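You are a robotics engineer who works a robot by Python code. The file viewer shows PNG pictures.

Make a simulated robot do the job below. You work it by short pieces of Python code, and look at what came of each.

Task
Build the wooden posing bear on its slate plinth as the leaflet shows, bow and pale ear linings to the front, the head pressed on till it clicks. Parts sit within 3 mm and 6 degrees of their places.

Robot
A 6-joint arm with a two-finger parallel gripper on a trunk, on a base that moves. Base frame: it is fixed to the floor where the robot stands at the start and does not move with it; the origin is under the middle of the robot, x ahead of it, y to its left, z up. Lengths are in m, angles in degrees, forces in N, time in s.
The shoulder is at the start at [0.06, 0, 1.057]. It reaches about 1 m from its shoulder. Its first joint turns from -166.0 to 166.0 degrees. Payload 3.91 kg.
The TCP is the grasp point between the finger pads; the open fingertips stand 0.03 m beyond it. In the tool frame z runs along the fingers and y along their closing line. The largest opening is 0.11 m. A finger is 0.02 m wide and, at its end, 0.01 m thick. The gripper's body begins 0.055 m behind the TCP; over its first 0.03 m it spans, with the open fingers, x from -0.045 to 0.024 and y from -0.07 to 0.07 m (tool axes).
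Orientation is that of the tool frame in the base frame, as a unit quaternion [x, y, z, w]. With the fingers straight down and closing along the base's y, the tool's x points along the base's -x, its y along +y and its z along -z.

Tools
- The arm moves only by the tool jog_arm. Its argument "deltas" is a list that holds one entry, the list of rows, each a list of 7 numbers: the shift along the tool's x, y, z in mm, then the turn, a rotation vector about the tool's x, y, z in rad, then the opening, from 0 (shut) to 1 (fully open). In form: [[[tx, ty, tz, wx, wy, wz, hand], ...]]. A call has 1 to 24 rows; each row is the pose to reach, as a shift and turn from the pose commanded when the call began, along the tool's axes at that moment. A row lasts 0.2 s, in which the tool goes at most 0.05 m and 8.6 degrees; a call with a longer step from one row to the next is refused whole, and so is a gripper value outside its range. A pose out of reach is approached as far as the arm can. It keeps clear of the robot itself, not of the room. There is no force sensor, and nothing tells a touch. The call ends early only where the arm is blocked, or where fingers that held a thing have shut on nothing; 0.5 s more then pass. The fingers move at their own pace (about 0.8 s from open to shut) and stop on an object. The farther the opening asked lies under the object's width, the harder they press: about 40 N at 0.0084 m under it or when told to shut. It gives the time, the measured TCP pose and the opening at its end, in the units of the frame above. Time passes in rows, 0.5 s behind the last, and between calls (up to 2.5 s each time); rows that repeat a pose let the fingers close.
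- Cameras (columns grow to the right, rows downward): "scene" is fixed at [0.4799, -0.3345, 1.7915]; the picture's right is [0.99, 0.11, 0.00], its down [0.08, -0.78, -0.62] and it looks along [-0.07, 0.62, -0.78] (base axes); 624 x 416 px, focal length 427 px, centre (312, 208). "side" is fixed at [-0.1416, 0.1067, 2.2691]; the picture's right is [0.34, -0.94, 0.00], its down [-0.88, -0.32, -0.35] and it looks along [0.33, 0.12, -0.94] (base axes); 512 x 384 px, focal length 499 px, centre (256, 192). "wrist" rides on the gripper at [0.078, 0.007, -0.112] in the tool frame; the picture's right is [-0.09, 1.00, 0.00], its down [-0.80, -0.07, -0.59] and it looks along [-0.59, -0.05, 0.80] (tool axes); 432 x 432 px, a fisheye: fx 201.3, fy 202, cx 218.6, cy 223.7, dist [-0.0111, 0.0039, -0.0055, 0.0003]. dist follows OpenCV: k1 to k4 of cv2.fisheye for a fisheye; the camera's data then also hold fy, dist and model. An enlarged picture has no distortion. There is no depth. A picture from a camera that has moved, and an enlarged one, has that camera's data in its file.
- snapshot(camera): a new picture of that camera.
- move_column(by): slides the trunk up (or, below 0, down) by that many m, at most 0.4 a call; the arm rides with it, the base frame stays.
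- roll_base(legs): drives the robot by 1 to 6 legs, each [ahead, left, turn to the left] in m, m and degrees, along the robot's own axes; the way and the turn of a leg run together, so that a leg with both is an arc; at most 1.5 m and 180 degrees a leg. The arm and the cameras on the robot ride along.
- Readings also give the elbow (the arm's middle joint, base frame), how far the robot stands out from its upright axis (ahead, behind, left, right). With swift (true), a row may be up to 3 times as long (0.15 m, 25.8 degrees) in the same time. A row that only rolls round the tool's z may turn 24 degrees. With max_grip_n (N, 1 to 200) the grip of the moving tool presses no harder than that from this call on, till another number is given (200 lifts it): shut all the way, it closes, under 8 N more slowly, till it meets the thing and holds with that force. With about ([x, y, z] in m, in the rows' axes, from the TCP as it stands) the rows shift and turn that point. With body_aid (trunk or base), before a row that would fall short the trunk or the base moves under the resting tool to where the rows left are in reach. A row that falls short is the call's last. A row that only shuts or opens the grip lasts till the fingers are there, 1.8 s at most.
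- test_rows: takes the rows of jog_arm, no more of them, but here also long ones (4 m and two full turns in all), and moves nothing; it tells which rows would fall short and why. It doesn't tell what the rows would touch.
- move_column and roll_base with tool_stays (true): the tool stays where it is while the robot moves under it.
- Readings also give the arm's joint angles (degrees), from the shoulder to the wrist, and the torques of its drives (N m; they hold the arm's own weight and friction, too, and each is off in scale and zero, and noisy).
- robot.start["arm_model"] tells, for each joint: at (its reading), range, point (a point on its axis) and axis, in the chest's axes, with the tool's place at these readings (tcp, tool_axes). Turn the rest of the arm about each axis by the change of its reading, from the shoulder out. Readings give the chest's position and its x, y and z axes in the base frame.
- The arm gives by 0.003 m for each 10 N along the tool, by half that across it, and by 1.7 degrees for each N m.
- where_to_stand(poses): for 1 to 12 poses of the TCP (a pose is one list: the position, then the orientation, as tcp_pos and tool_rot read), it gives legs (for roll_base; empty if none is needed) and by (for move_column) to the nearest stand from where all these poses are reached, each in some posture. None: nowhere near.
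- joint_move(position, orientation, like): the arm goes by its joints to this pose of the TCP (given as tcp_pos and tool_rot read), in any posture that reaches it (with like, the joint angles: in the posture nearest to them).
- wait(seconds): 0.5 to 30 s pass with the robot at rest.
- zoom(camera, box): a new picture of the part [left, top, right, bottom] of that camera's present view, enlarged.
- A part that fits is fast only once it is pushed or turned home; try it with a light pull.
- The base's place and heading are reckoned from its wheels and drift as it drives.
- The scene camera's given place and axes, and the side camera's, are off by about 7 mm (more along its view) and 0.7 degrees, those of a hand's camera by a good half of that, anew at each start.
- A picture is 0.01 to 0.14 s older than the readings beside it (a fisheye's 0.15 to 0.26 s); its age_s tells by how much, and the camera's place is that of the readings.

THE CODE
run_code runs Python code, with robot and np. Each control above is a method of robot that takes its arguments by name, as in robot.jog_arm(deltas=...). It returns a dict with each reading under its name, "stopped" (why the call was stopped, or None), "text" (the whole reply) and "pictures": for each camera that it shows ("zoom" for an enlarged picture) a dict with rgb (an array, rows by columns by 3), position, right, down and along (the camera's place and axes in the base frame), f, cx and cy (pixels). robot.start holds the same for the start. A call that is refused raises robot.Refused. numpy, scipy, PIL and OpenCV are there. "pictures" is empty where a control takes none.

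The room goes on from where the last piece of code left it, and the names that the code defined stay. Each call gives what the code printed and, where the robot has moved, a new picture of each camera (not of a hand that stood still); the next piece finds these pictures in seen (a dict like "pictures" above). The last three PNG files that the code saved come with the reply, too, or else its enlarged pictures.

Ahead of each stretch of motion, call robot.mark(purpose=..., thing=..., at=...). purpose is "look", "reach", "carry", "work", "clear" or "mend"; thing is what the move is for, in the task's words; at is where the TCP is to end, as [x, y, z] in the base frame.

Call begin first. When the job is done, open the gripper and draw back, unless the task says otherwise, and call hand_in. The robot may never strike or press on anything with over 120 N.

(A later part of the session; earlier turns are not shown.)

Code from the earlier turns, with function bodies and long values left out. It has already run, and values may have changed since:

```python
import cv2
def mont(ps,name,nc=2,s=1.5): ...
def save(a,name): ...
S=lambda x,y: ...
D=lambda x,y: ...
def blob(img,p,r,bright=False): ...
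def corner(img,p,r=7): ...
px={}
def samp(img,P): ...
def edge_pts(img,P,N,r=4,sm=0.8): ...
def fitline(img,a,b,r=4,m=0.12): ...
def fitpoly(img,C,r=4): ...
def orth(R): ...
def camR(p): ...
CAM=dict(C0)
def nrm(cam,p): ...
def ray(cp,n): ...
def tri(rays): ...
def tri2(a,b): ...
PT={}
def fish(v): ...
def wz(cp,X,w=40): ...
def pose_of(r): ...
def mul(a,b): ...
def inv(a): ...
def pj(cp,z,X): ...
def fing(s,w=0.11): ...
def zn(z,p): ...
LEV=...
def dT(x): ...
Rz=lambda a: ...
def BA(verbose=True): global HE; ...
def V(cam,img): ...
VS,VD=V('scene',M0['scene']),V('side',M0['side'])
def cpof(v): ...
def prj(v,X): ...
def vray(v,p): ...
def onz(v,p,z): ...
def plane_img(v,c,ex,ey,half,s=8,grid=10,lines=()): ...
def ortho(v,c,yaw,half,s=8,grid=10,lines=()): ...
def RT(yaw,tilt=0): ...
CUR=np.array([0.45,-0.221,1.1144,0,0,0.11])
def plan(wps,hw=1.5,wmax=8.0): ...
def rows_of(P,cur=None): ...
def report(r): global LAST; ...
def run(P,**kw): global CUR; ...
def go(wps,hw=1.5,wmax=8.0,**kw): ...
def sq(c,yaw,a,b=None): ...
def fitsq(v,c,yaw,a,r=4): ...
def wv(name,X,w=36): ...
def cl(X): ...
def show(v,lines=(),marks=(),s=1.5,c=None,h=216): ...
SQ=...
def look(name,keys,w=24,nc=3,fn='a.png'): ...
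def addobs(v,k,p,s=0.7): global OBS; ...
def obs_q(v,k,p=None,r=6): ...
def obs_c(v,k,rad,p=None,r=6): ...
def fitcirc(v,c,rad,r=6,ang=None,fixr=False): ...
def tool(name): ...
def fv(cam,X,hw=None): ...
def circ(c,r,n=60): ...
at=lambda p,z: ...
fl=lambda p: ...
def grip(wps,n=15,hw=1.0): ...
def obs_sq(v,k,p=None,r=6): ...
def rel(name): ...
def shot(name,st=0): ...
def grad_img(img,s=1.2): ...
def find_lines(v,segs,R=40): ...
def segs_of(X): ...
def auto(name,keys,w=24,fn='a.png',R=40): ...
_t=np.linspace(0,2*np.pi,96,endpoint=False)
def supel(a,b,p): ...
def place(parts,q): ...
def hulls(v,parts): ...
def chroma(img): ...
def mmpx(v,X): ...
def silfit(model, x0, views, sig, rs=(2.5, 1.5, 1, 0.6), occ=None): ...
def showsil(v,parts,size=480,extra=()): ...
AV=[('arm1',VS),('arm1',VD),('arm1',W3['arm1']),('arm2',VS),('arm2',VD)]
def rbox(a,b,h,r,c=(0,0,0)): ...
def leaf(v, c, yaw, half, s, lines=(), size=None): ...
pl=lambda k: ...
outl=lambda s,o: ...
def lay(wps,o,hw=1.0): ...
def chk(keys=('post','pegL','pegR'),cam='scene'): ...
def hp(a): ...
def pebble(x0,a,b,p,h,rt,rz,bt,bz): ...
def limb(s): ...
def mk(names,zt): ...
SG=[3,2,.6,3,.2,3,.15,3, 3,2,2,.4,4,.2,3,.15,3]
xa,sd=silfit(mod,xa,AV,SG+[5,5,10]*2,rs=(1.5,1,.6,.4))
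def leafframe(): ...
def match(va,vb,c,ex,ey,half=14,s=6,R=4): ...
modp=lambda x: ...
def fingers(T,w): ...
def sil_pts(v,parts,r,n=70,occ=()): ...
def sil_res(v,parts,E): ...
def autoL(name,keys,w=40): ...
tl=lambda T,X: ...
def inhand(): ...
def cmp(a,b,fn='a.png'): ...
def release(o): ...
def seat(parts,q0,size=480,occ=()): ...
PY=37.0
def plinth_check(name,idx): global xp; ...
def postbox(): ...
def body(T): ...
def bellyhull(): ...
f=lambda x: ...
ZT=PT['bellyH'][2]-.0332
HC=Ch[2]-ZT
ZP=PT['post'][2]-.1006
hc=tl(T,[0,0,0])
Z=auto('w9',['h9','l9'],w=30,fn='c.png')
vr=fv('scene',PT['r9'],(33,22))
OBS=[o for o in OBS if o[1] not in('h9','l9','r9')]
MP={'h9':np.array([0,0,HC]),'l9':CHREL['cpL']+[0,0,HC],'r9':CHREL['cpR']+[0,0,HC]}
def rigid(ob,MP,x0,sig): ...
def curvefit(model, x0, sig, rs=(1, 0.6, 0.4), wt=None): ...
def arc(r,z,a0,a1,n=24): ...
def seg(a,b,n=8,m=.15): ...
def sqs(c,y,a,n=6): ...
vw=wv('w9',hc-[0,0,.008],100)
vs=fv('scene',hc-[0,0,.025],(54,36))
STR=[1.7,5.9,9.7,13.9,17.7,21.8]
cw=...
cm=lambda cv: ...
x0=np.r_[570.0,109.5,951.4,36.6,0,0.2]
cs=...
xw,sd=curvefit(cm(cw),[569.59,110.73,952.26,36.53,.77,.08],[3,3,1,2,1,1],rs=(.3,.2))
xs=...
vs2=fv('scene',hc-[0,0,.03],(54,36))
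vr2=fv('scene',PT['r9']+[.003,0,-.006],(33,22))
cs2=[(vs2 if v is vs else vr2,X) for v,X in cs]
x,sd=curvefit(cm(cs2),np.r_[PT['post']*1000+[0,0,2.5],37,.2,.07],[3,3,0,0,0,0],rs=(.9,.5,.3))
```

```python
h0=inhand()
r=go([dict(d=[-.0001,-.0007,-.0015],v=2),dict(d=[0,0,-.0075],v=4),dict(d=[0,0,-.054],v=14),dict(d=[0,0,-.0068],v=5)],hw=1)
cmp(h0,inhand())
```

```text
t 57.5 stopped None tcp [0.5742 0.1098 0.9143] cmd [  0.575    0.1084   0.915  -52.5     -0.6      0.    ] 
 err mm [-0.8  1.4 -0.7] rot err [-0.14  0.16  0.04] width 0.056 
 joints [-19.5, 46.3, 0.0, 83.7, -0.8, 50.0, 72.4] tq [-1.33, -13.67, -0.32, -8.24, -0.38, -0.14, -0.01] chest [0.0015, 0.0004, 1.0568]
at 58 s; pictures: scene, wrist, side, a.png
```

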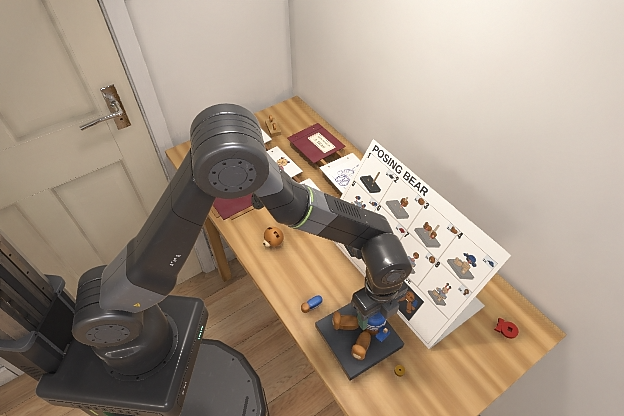

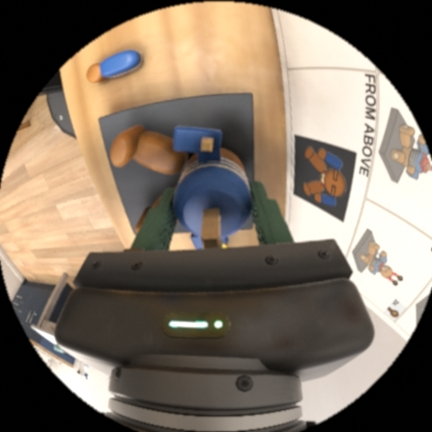

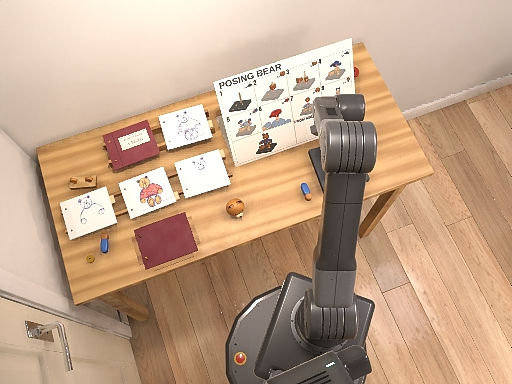

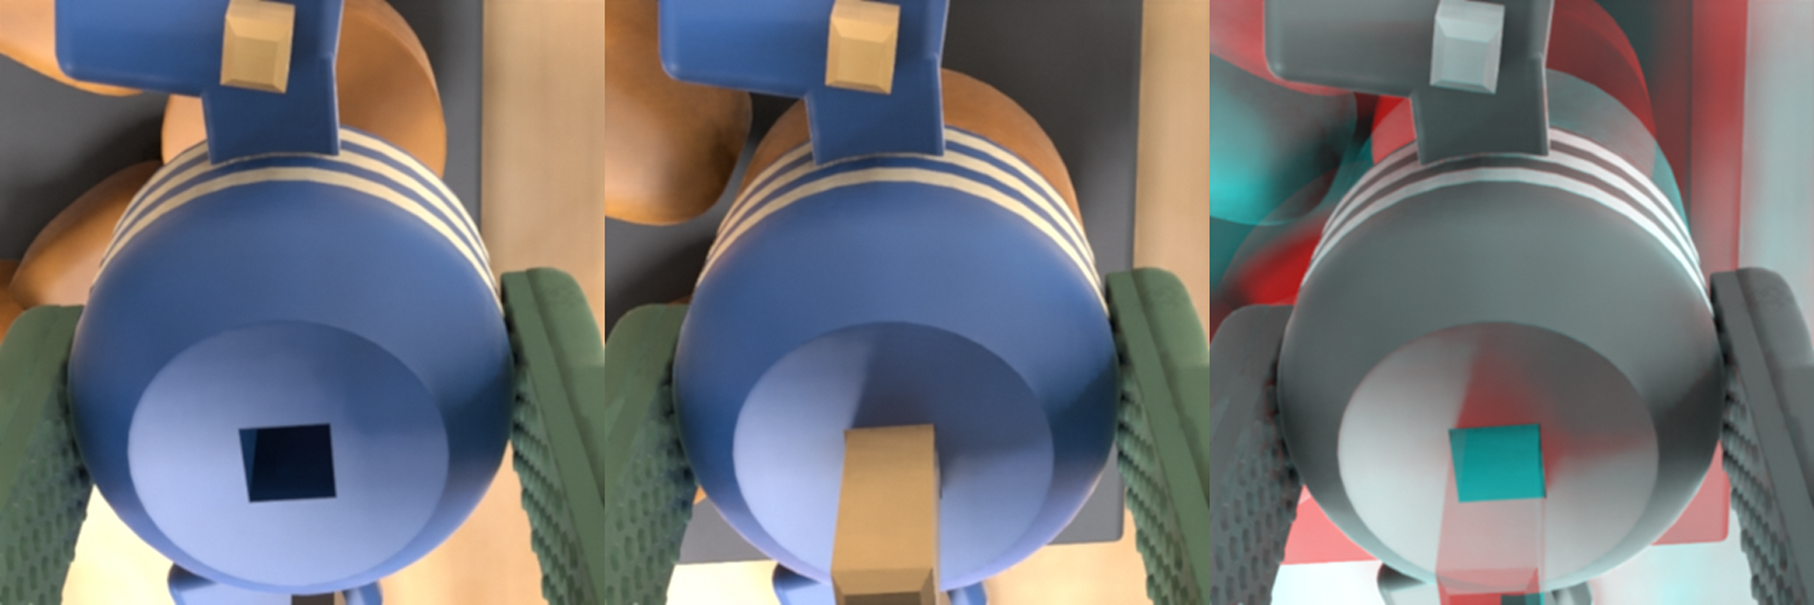

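```python
robot.mark(purpose='clear',thing='chest of the bear',at=fl(CUR[:3]+[0,0,.07]))
r=release(.072)
mod=mk(['arm1','arm2'],ZT); xa,sd=silfit(mod,xa,AV,SG+[5,5,10]*2,rs=(.8,.5)); print(xa.round(2))
ARM=[X+[.010,0,0] for X in limb(xa[:17])]   # origin at the socket
mid=(xa[8]+xa[9]-xa[0])/2/1000
A1=np.r_[xa[17:19]/1000,ZT]; ya=xa[19]; ga=A1+Rz(ya)@[mid,0,.035]
robot.mark(purpose='reach',thing='first arm of the bear',at=fl(ga))
r=go([dict(z=.992,v=32,tilt=0),dict(p=at(CUR[:3]*.4+ga*.6,.99),yaw=ya+90-360,o=.074),dict(p=ga+[0,0,.075],v=34),dict(p=ga+[0,0,.04],v=20)])
shot('w10'); chk(['post'])
Pp=PT['post']; cb=at(Pp,ZP+.0332)
for k,kk,y in(('aL','l9',-12),('aR','r9',12)): PT[k]=cb+Rz(PY)@MP[kk]; SQ[k]=(PY+y,.0045)
ims=[]
for c in('scene','side'):
    for k in('aL','aR','post'):
        v=fv(c,PT[k],(36,24) if c=='scene' else (32,24)); ims.append(show(v,[cl(sq(PT[k],*SQ[k]))],c=PT[k],h=60,s=2.5))
mont(ims,'a.png',nc=3,s=1)
```

```text
t 58.4 stopped None tcp [0.5745 0.1106 0.9134] cmd [  0.575    0.1084   0.915  -52.5     -0.6      0.072 ] 
 err mm [-0.5  2.2 -1.6] rot err [-0.19  0.05  0.04] width 0.0718 
 joints [-19.4, 46.3, 0.0, 83.9, -0.8, 49.7, 72.3] tq [-0.85, -14.76, -0.43, -9.18, -0.62, -0.09, -0.04] chest [0.0017, 0.0005, 1.0567]
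rms 0.57
[ 21.41  10.51   2.77  21.08   0.65   4.79   0.36   0.82  25.79  10.74  10.79   1.99  22.42   1.02   6.16   0.59   5.09 432.43 160.92 219.29  61.23
 660.49  25.35]
t 61.1 stopped None tcp [0.4253 0.1589 0.8934] cmd [  0.4266   0.1561   0.8949 -50.7068   0.       0.074 ] 
 err mm [-1.3  2.8 -1.5] rot err [-0.21  0.1  -0.12] width 0.0718 
 joints [-33.0, 38.7, 0.0, 107.0, -0.1, 34.5, 84.0] tq [-0.69, -11.88, -0.37, -6.0, -0.35, 0.11, -0.03] chest [0.0012, 0.0007, 1.0568]
picture pose - cmd [-3.1692  1.269  -2.4553]
chk post [-0.01  0.52 -0.  ] 37.1
at 61 s; pictures: scene, wrist, side, a.png
```

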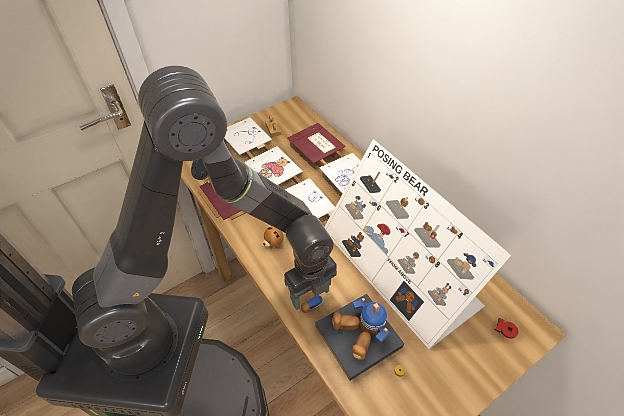

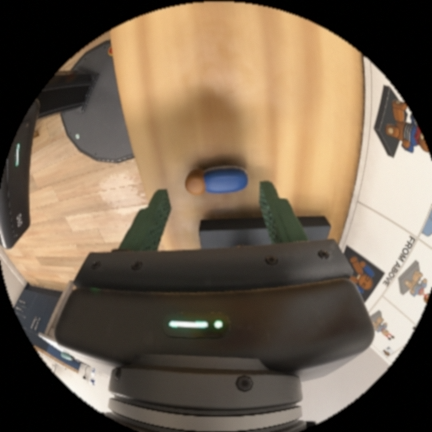

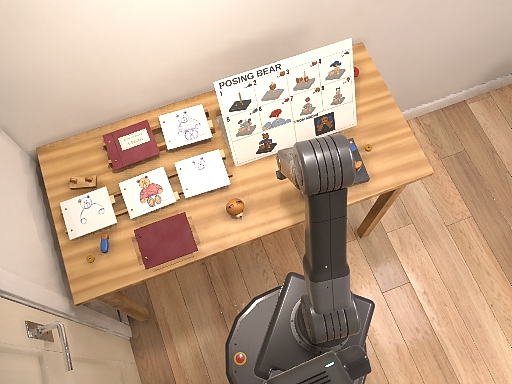

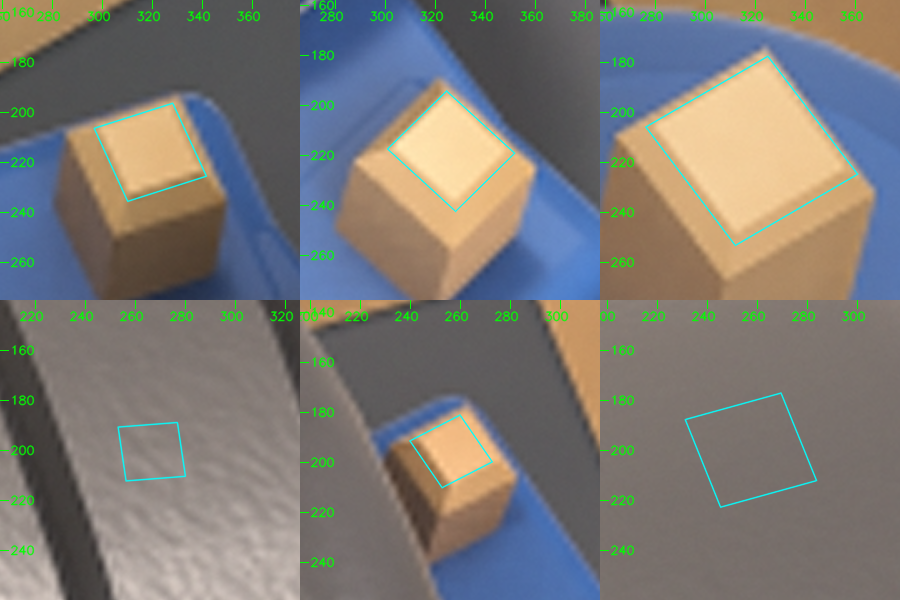

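```python
for k in('aL','aR','post'): obs_sq(fv('scene',PT[k],(48,32)),k,r=3)
obs_sq(fv('side',PT['aR'],(40,30)),'aR',r=2.5)
LEV.append(['aL','aR'])
auto('w10',['qTL','qBL'],fn='b.png'); autoL('w10',['Lbear','Lfrom']); BA(); T=rel('w10')
Pp=PT['post']; print([(PT[k]-Pp)@Rz(PY)*1000 for k in('aL','aR')], Pp[2]-ZP-.0332-MP['l9'][2])
v=wv('w10',A1+Rz(ya)@[mid,0,.011],80); AV.append(('arm1',v))
mod=mk(['arm1','arm2'],ZT); xa,sd=silfit(mod,xa,AV,SG+[5,5,10]*2,rs=(1.2,.8,.5)); print(xa.round(2))
ARM=[X+[.010,0,0] for X in limb(xa[:17])]
q,sd=silfit(lambda x:{'l':place(limb(xa[:17]),x)},np.r_[xa[17:19],ZT*1000,xa[19]],[('l',v)],[3,3,0,3],rs=(1.5,1,.5)); print(q)
save(showsil(v,place(limb(xa[:17]),q),700),'a.png')
```

```text
aL shift [0.2993 0.4347 0.    ] yaw 25.4 size 5.02
aR shift [0.2252 0.2356 0.    ] yaw 48.9 size 4.66
post shift [-0.0061  0.5405  0.    ] yaw 37.0 size 7.95
aR shift [ 0.744  -0.3996  0.    ] yaw 49.2 size 4.95
qTL [-0.7853  0.0654]
qBL [0.0513 0.0838]
Lbear 0.96 [-1.66  1.15 -0.86]
Lfrom 0.99 [-1.45  1.01 -0.75]
cost 51.79205776130589 dof 181
scene [ 8.91 -1.62  6.42  1.09 -0.49  0.14] [1.35 1.24 1.68 0.06 0.07 0.07]
side [-2.56  0.28 11.17  0.21 -0.2  -0.34] [2.34 2.38 2.6  0.09 0.09 0.07]
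HE [ 4.13  0.77  2.84  0.02 -0.17 -0.21] [0.2  0.34 0.45 0.06 0.06 0.06]
tip [-0.0002 -0.0001]
w0 [ 0.89  0.16 -0.5  -0.02 -0.01  0.01]
w1 [ 0.84  0.05  0.44 -0.01  0.04  0.01]
w2 [-0.02 -0.7  -1.03  0.01 -0.08  0.04]
w3 [ 0.06 -0.04 -0.34 -0.01  0.03 -0.  ]
w4 [ 0.36  0.43  0.38  0.   -0.01  0.03]
w5 [-0.1   0.23  0.72  0.01 -0.01 -0.02]
w6 [ 0.25 -1.52 -0.26 -0.    0.02 -0.  ]
w7 [ 1.09  1.37  0.13  0.03  0.03 -0.06]
w8 [ 1.07  0.7  -0.47 -0.    0.   -0.02]
w9 [-0.32 -0.51  0.18  0.    0.    0.02]
w10 [ 1.56 -0.57  0.58  0.01  0.01 -0.02]
stations []
post [0.573  0.1103 0.9439] [0.0004 0.0004 0.0007]
w10 tool [0.4245 0.1572 0.8938] minus cmd [-2.0574  1.1022 -1.0716] rot [-0.187   0.1232 -0.2944]
[array([  0.0315,  41.9183, -40.9538]), array([ -0.1653, -42.5967, -40.9538])] 0.04241496118482613
rms 0.6
[ 21.39  10.71   2.81  21.24   0.73   5.26   0.5    1.07  25.91  10.75  10.81   1.99  23.66   1.28   7.51   0.62   5.3  432.64 160.95 219.42  61.46
 660.18  25.27]
rms 0.54
[432.6694 161.0374 819.8837 219.3064]
at 61 s; pictures: b.png, a.png
```

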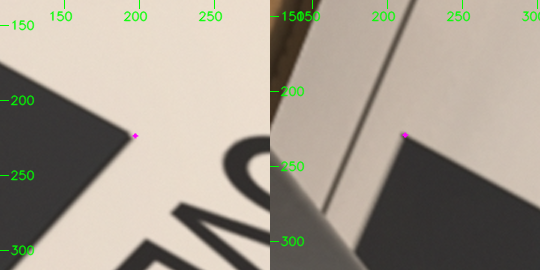

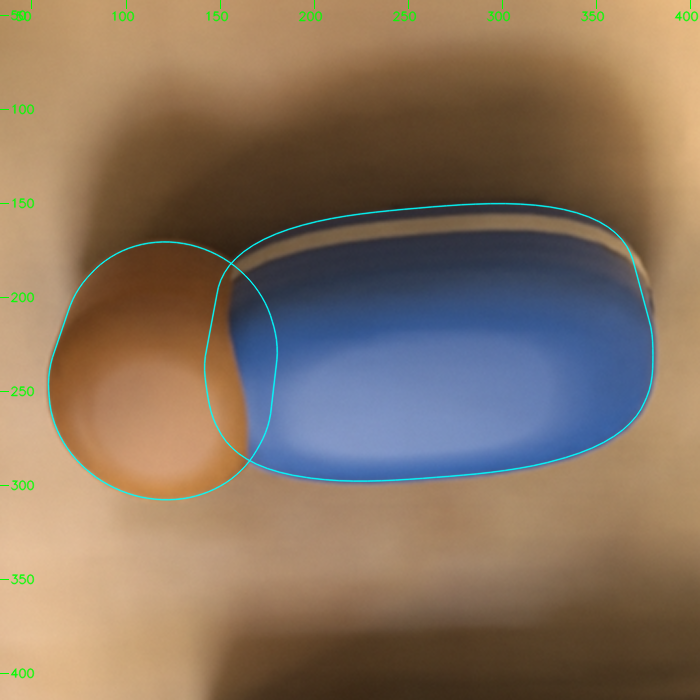

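```python
OBS=[o for o in OBS if o[1] not in('aL','aR')]; LEV.pop()
addobs(VS,'post',px['post','scene'],.1); BA(False); T=rel('w10')
Pp=PT['post']; ZP=Pp[2]-.1006
def apeg(s): return PT['post']+Rz(PY)@[.0002,s*.0423,-.042]
PT['aL']=apeg(1); PT['aR']=apeg(-1)
q,sd=silfit(lambda x:{'l':place(limb(xa[:17]),x)},q,[('l',v)],[3,3,0,3],rs=(1,.5))
off=T[0]-CUR[:3]; ya=q[3]; ga=q[:3]/1000+Rz(ya)@[mid,0,.035]
robot.mark(purpose='reach',thing='first arm of the bear',at=fl(ga))
r=grip([dict(p=ga-off,yaw=ya-270+.3,v=18)],n=14)
assert 0.054<r['width']<0.061
yp=PY+168; tg=PT['aL']-[0,0,.0114]+Rz(yp)@[.010+mid,0,.035]; hv=tg+[0,0,.0175]+Rz(yp-90)@[.001,0,0]+[.001,0,0]
robot.mark(purpose='carry',thing='first arm of the bear',at=fl(tg))
r=go([dict(d=[0,0,.05],v=28),dict(p=at(ga*.65+tg*.35,hv[2]+.016),yaw=-57),dict(p=hv+[0,0,.015]+Rz(yp-90)@[.005,0,0],yaw=yp-270,v=32),dict(p=hv,v=10)])
shot('w11')
```

```text
w10 tool [0.4245 0.1572 0.8938] minus cmd [-2.0609  1.1008 -1.0704] rot [-0.1878  0.1232 -0.294 ]
rms 0.54
t 63.8 stopped None tcp [0.4275 0.1581 0.8559] cmd [  0.4289   0.1551   0.856  -50.3923   0.       0.    ] 
 err mm [-1.4  3.  -0.1] rot err [-0.05  0.15 -0.02] width 0.0581 
 joints [-32.5, 44.1, 0.0, 107.0, -0.1, 28.9, 83.0] tq [-1.51, -12.52, -0.18, -3.6, -0.31, 0.11, 0.04] chest [0.0012, 0.0007, 1.0568]
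t 66.0 stopped None tcp [0.533  0.1397 0.9416] cmd [  0.5324   0.1377   0.943  -65.       0.       0.    ] 
 err mm [ 0.6  2.  -1.4] rot err [0.06 0.1  0.07] width 0.0581 
 joints [-24.1, 40.6, 0.0, 89.0, 0.1, 50.4, 89.0] tq [-0.72, -13.74, -0.19, -9.35, -0.6, 0.01, -0.09] chest [0.0016, 0.0006, 1.0568]
picture pose - cmd [-0.8287  2.1691 -1.9622]
at 66 s; pictures: scene, wrist, side
```

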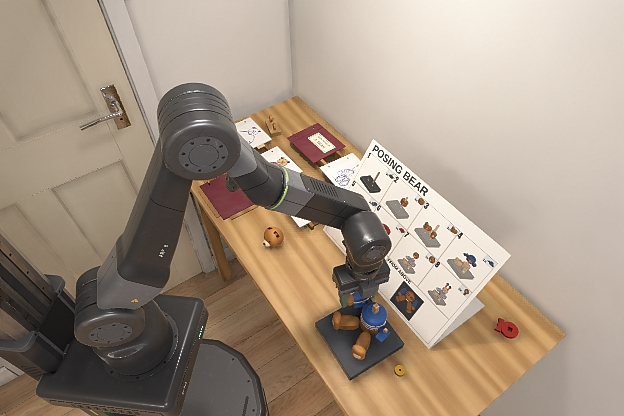

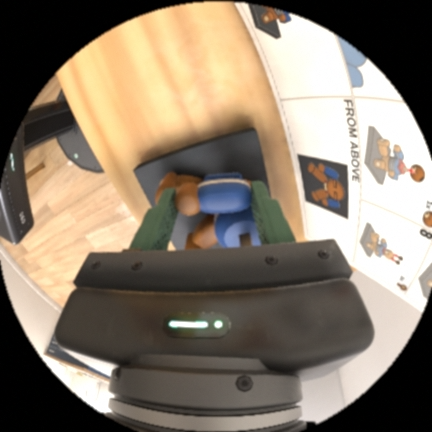

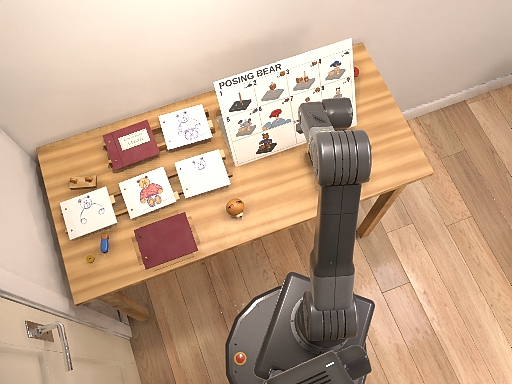

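```python
auto('w11',['qTL','qTR','qBR','qBL'],fn=None); autoL('w11',['L8','L7']); BA(False); T=rel('w11'); ZP=PT['post'][2]-.1006; PT['aL']=apeg(1)
plinth_check('w11',[0,1])
lp=T[0]-Rz(yp)@[.010+mid,0,.035]; q0=np.r_[lp*1000,yp,0,0]
v=wv('w11',tl(T,[0,0,.022]),92); vs=fv('scene',lp+[0,0,.0],(54,36))
def pegw(k): y=SQ[k][0]; return [cl(sq(PT[k],y,.0045)),cl(sq(PT[k]-[0,0,.0114],y,.007))]
ct=PT['post']-[0,0,.042-.0139]
E=pegw('aL')+[circ(ct,.01887),cl(sq(ct,PY,.01))]
mont([show(v,E,s=2),show(vs,E,s=2,c=lp),showsil(v,place(ARM,q0),864),showsil(vs,place(ARM,q0),864)],'a.png',s=1)
```

```text
qTL [-0.3697  0.2228]
qTR [-0.272   0.2167]
qBR [-0.1982 -0.0166]
qBL [-0.085   0.3896]
L8 0.97 [-0.11  1.31  1.34]
L7 0.98 [-0.    1.31  1.47]
w11 tool [0.5323 0.1393 0.9438] minus cmd [-0.095   1.639   0.7853] rot [ 0.0819  0.0467 -0.1068]
rms 0.82
rms 0.53
plinth in wrist [ 0.1637  0.3991 -0.012   0.      1.052   0.    ]
at 66 s; pictures: a.png
```

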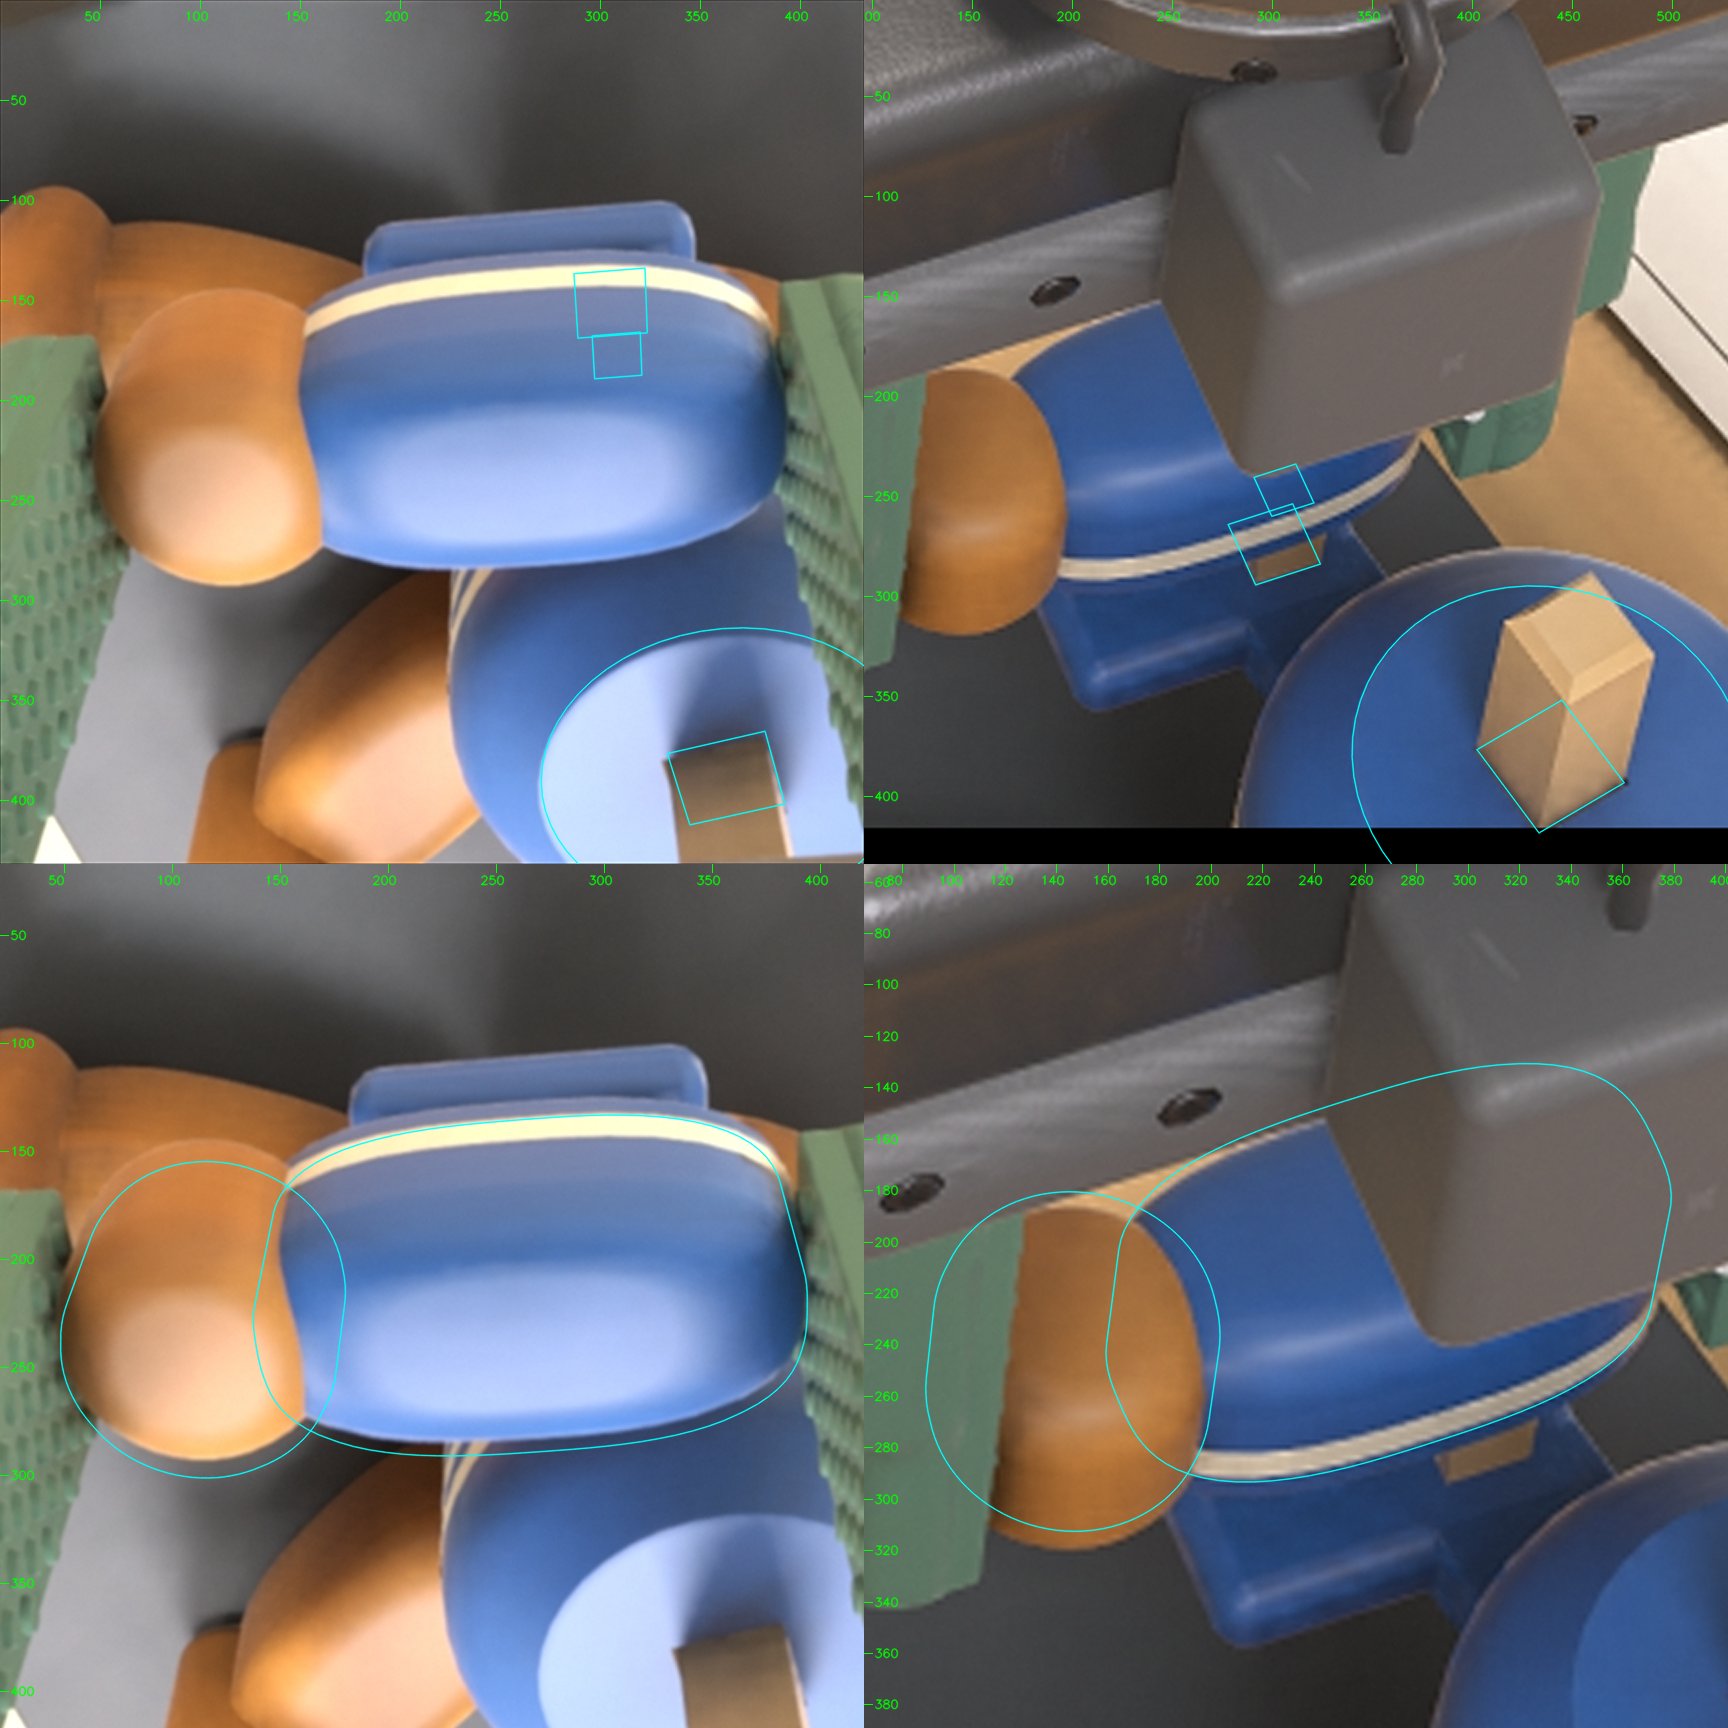

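```python
vq=wv('w11',ct,44)
cv=[(vq,arc(18.87,0,95,235,40)+ct),(vq,sqs(ct,PY,.0103,10)[1])]
d,sd=curvefit(lambda x:[(u,X+x/1000) for u,X in cv],[0,0,1.],[2,2,0],rs=(1,.5,.3)); print('chest seen shifted by',d)
cp=(CAM['w11'][0]-d/1000,CAM['w11'][1]); v['cp']=cp; T2=(T[0]-d/1000,T[1])
v['occ']=fingers(T2,.058); vs['occ']=fingers(T2,.058)+[rbox(47,142,45,1,(0,0,-77))@T2[1].T+T2[0],rbox(28,32,32,1,(-34,0,-80))@T2[1].T+T2[0]]
v['wt']=vs['wt']=np.float32([1,1,3])
f=lambda x:{'l':place(ARM,x)}; q1=q0.copy(); q1[:3]+=-d+[0,0,-2]
for nm,vv,sg in(('wrist',[v],[2,2,0,2,.3,.3]),('wristz',[v],[2,2,2,2,1,1]),('scene',[vs],[2,2,0,2,0,0]),('both',[v,vs],[2,2,2,2,2,1])):
    q,sd=silfit(f,q1,[('l',u) for u in vv],sg,rs=(1,.6,.4)); print(nm,q,sd.round(2),'socket-peg',q[:3]-PT['aL']*1000,'in tool',(q[:3]-T2[0]*1000)@T2[1])
mont([showsil(v,place(ARM,q),800),showsil(vs,place(ARM,q),800)],'a.png',s=1)
```

```text
rms 0.61
chest seen shifted by [-0.2442 -0.2751  1.    ]
rms 1.05
wrist [548.0316 146.5267 905.7556 203.7544  -0.1365  -0.2792] [0.07 0.07 0.   0.17 0.28 0.27] socket-peg [0.3721 2.4749 3.9489] in tool [-0.2799 17.0043 36.9973]
rms 0.76
wristz [547.8359 149.0985 909.1276 203.942   -0.3238  -0.5936] [0.06 0.15 0.35 0.3  0.74 0.54] socket-peg [0.1765 5.0467 7.3209] in tool [ 2.1409 17.9089 33.6291]
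rms 0.75
scene [547.8625 147.0926 905.7556 205.7456   0.       0.    ] [0.07 0.07 0.   0.13 0.   0.  ] socket-peg [0.2031 3.0408 3.9489] in tool [ 0.3046 17.0891 36.9982]
rms 0.98
both [547.6848 148.771  906.9508 206.3934  -6.5833   2.9576] [0.05 0.07 0.09 0.1  0.43 0.18] socket-peg [0.0253 4.7192 5.1441] in tool [ 1.9038 17.6342 35.8056]
at 66 s; pictures: a.png
```

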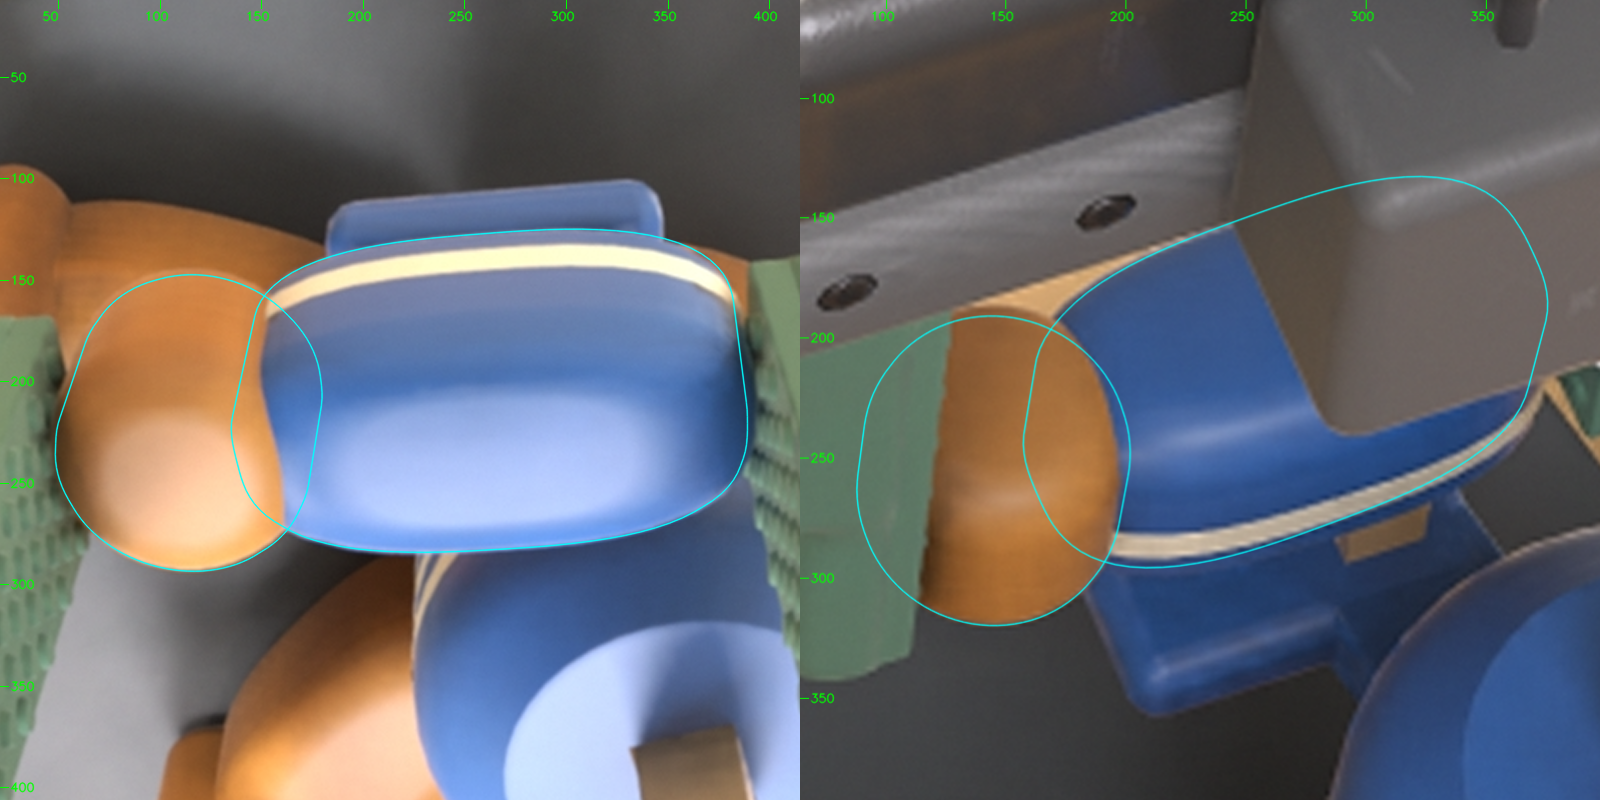

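```python
def stripe(s,o=0.0):
    E=supel(s[0],s[1],s[2]); return [np.c_[E+[o,0],np.full(96,z)]/1000 for z in s[3:5]]
def vis_idx(u,X,occ=(),th=.12):
    Tn=np.roll(X,-1,0)-np.roll(X,1,0); N=np.stack([Tn[:,1],-Tn[:,0],0*Tn[:,0]],1); N/=np.linalg.norm(N,axis=1)[:,None]; dv=cpof(u)[0]-X; dv/=np.linalg.norm(dv,axis=1)[:,None]
    ok=((N*dv).sum(1)>th)&(np.abs(_t-np.pi)<np.pi*.72); P=prj(u,X)
    for O in hulls(u,occ): ok&=np.array([cv2.pointPolygonTest(O.astype(np.float32),(float(p[0]),float(p[1])),True)<-2 for p in P])
    i=np.where(ok)[0]; return [g for g in np.split(i,np.where(np.diff(i)>1)[0]+1) if len(g)>2]
ps={'arm1':[*xa[17:19],ZT*1000,xa[19]],'arm2':[*xa[20:22],ZT*1000,xa[22]]}
s0=np.array([21.5,10.8,2.8,3.8,7.8]); IDX=[(n,u,g) for n,u in AV for g in vis_idx(u,place(stripe(s0),ps[n])[0],th=.25)]
sm=lambda s:[(u,X[g]) for n,u,g in IDX for X in place(stripe(s),ps[n])]
ss,sd=curvefit(sm,s0,[.5,.5,.2,2,2],rs=(.8,.5,.3)); print(ss,sd)
def armfit(views,q0,sig,rs=(.7,.5,.3)):
    it=[]
    for u in views:
        for g in vis_idx(u,place(stripe(ss,10),q0)[0],u.get('occ',()),.2): it+=[(u,X[g]) for X in stripe(ss,10)]
        # upper silhouettes and the paw as curves
        for i,Q,N,a,b,w in sil_pts(u,place(ARM,q0),2,occ=u.get('occ',())):
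            X=ARM[i][a]*(1-w)+ARM[i][b]*w; ok=np.where((X[:,2]>.011)|(i==1))[0]
            if len(ok)>2:
                br=np.where(np.linalg.norm(np.diff(prj(u,place([X[ok]],q0)[0]),axis=0),axis=1)*mmpx(u,np.array(q0[:3])/1000)>3)[0]+1
                it+=[(u,X[g]) for g in np.split(ok,br) if len(g)>2]
    q,sd=curvefit(cm(it),q0,sig,rs); return q,sd,cm(it)(q)
q1=np.r_[547.95,146.9,905.8,205.3,0,0]
for nm,vv,sg in(('wrist',[v],[2,2,0,2,0,0]),('scene',[vs],[2,2,0,2,0,0]),('both',[v,vs],[2,2,2,2,2,1])):
    q,sd,cvs=armfit(vv,q1,sg); print(nm,q,sd.round(2),'socket-peg',q[:3]-PT['aL']*1000,'in tool',(q[:3]-T2[0]*1000)@T2[1])
u=AV[-1][1]
mont([show(v,[X for w_,X in cvs if w_ is v]),show(vs,[X for w_,X in cvs if w_ is vs],c=lp-[.012,0,0]),show(u,[X for w_,X in sm(ss) if w_ is u])],'a.png',nc=3,s=1)
```

```text
rms 0.51
[22.0555 10.8894  2.7892  4.3525  8.5712] [0.0836 0.0461 0.0346 0.1027 0.1014]
rms 0.81
wrist [548.0438 147.4146 905.8    204.8925   0.       0.    ] [0.06 0.03 0.   0.08 0.   0.  ] socket-peg [0.3844 3.3627 3.9933] in tool [ 0.5204 17.3891 36.9542]
rms 0.62
scene [548.1406 147.0416 905.8    205.1234   0.       0.    ] [0.08 0.06 0.   0.1  0.   0.  ] socket-peg [0.4812 2.9898 3.9933] in tool [ 0.1413 17.32   36.9536]
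rms 0.78
both [547.7116 147.2343 905.2292 204.9142  -0.9419  -0.6225] [0.06 0.07 0.05 0.07 0.35 0.14] socket-peg [0.0521 3.1825 3.4225] in tool [ 0.4958 17.0119 37.525 ]
at 66 s; pictures: a.png
```

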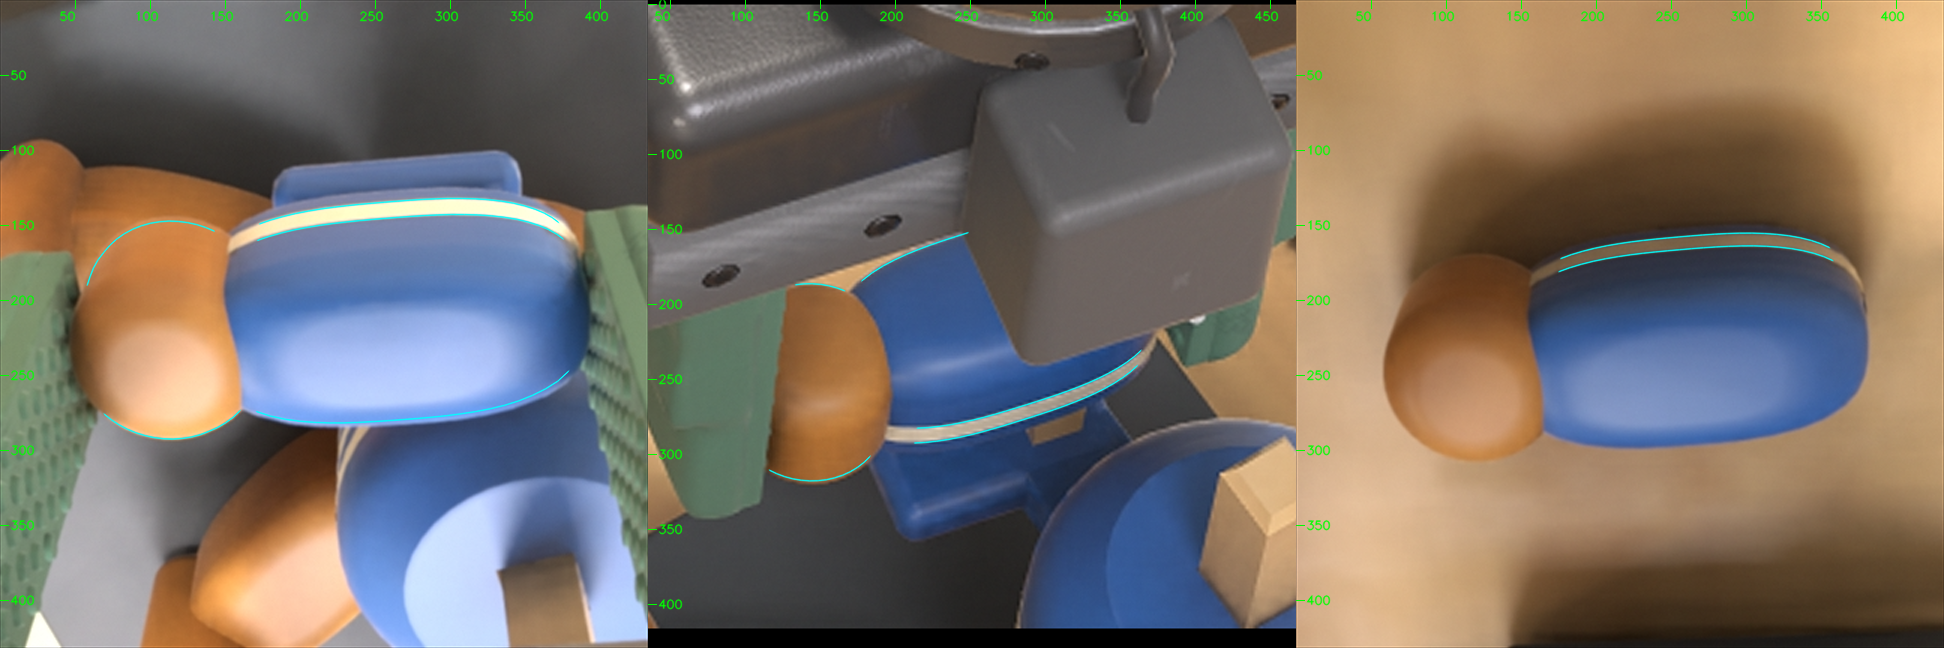

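```python
h0=inhand()
r=go([dict(d=[-.0001,-.00295,-.0008],v=2.5),dict(d=[0,0,-.002],v=2),dict(d=[0,0,-.0124],v=4)],hw=1)
cmp(h0,inhand())
```

```text
t 67.7 stopped None tcp [0.5317 0.1382 0.9283] cmd [  0.5323   0.1347   0.9278 -65.       0.       0.    ] 
 err mm [-0.6  3.5  0.5] rot err [0.06 0.1  0.07] width 0.0581 
 joints [-23.8, 41.9, 0.0, 89.7, 0.1, 48.3, 88.7] tq [0.18, -12.89, -0.55, -8.27, -0.59, 0.03, -0.04] chest [0.0014, 0.0007, 1.0568]
at 68 s; pictures: scene, wrist, side, a.png
```

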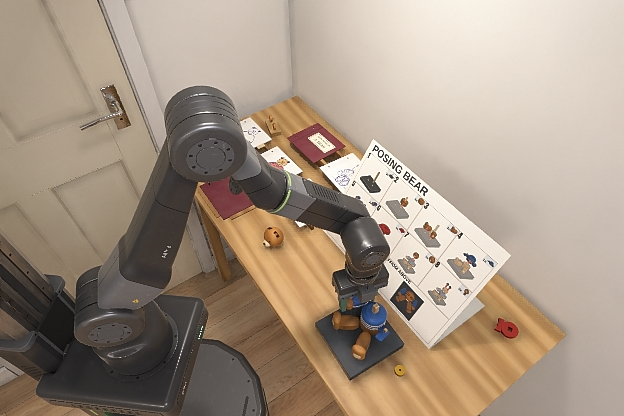

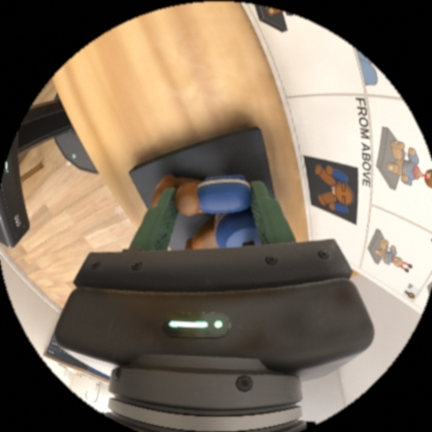

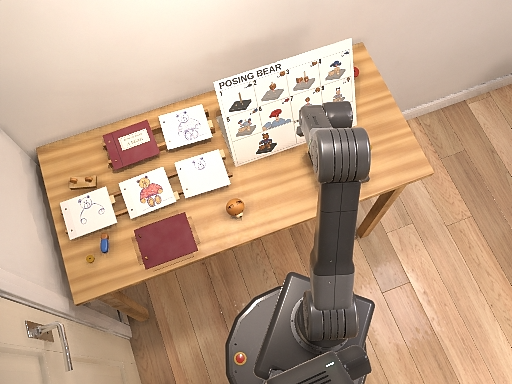

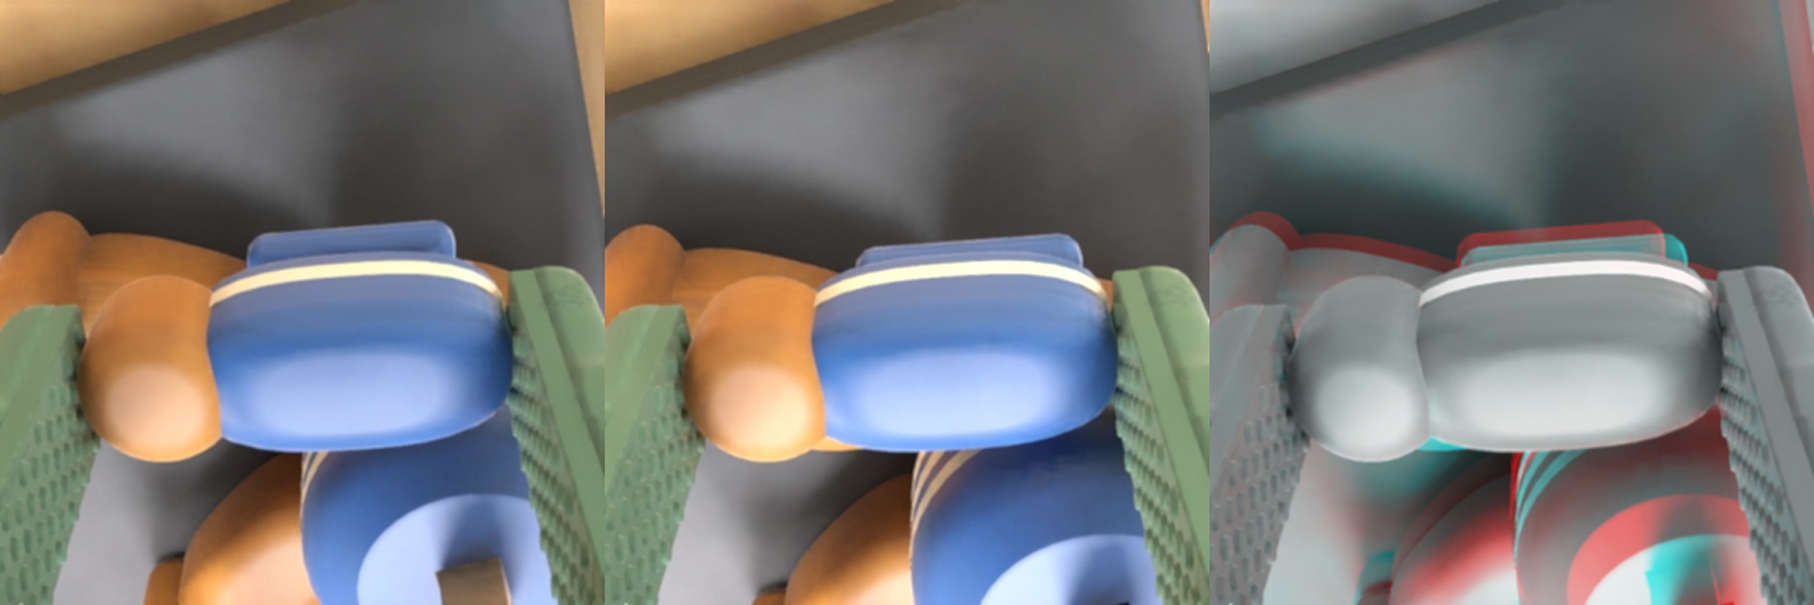

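```python
robot.mark(purpose='clear',thing='first arm of the bear',at=fl(CUR[:3]+[0,0,.04]))
r=release(.070)
A2=np.r_[xa[20:22]/1000,ZT]; ya=xa[22]; ga=A2+Rz(ya)@[.017,0,.0355]
robot.mark(purpose='reach',thing='second arm of the bear',at=fl(ga))
W=[dict(d=[0,0,.04],v=25),dict(p=at(CUR[:3]*.9+ga*.1,.975),yaw=-57),dict(p=at(CUR[:3]*.04+ga*.96,.945),yaw=ya-3,o=.038,v=46),dict(p=ga+[0,0,.062],yaw=ya,v=30),dict(p=ga+[0,0,.038],v=20)]
print(robot.test_rows(deltas=[rows_of(plan(W))])['text'])
r=go(W); shot('w12')
def armseat(s):
    q0=np.r_[(apeg(s)-[0,0,.0114])*1000,PY+180-12*s]; vv=[fv(c,q0[:3]/1000) for c in('scene','side')]
    for u in vv: u['occ']=[np.vstack([circ(ct,.02),circ(ct-[0,0,.012],.028),circ(ct-[0,0,.039],.028)])]+postbox()
    q,sd,cvs=armfit(vv,q0,[2,2,2,3],rs=(.8,.6)); print('seat',(q-q0).round(2),sd.round(2))
    return [show(u,[X for w_,X in cvs if w_ is u],c=q0[:3]/1000,h=120,s=2.5) for u in vv]
ims=armseat(1); auto('w12',['sp2'],fn='b.png',w=30); BA(False); T=rel('w12')
v=wv('w12',A2+Rz(ya)@[.007,0,.011],80); ims.append(showsil(v,place(limb(xa[:17]),[*A2*1000,ya]),600)); mont(ims,'a.png',nc=3,s=1)
```

```text
t 68.4 stopped None tcp [0.5327 0.1372 0.9271] cmd [  0.5323   0.1347   0.9278 -65.       0.       0.07  ] 
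 err mm [ 0.4  2.5 -0.7] rot err [0.06 0.1  0.07] width 0.0702 
 joints [-23.8, 42.0, 0.0, 89.7, 0.1, 48.3, 88.7] tq [-0.9, -13.71, -0.52, -8.15, -0.53, -0.01, -0.04] chest [0.0016, 0.0006, 1.0567]
every row is in reach
t 73.7 stopped None tcp [0.0756 0.6716 0.8922] cmd [ 0.0768  0.6674  0.8934 25.2675  0.      0.038 ] 
 err mm [-1.2  4.2 -1.2] rot err [ 0.25 -0.06 -0.31] width 0.0373 
 joints [-94.2, 63.1, 0.0, 52.0, -0.2, 64.6, 69.3] tq [-0.86, -19.04, -0.37, -11.24, -0.63, 0.13, -0.07] chest [-0.0012, 0.0037, 1.0585]
picture pose - cmd [-1.0558  4.5853 -3.7004]
rms 0.57
seat [-0.18 -0.19  1.93  0.09] [0.05 0.07 0.1  0.12]
sp2 [-1.556   1.8515  0.    ] 0.002806983626500324
w12 tool [0.0773 0.6676 0.8925] minus cmd [ 0.4602  0.1323 -0.8897] rot [ 0.2513 -0.0531 -0.3375]
at 74 s; pictures: scene, wrist, side, b.png, a.png
```

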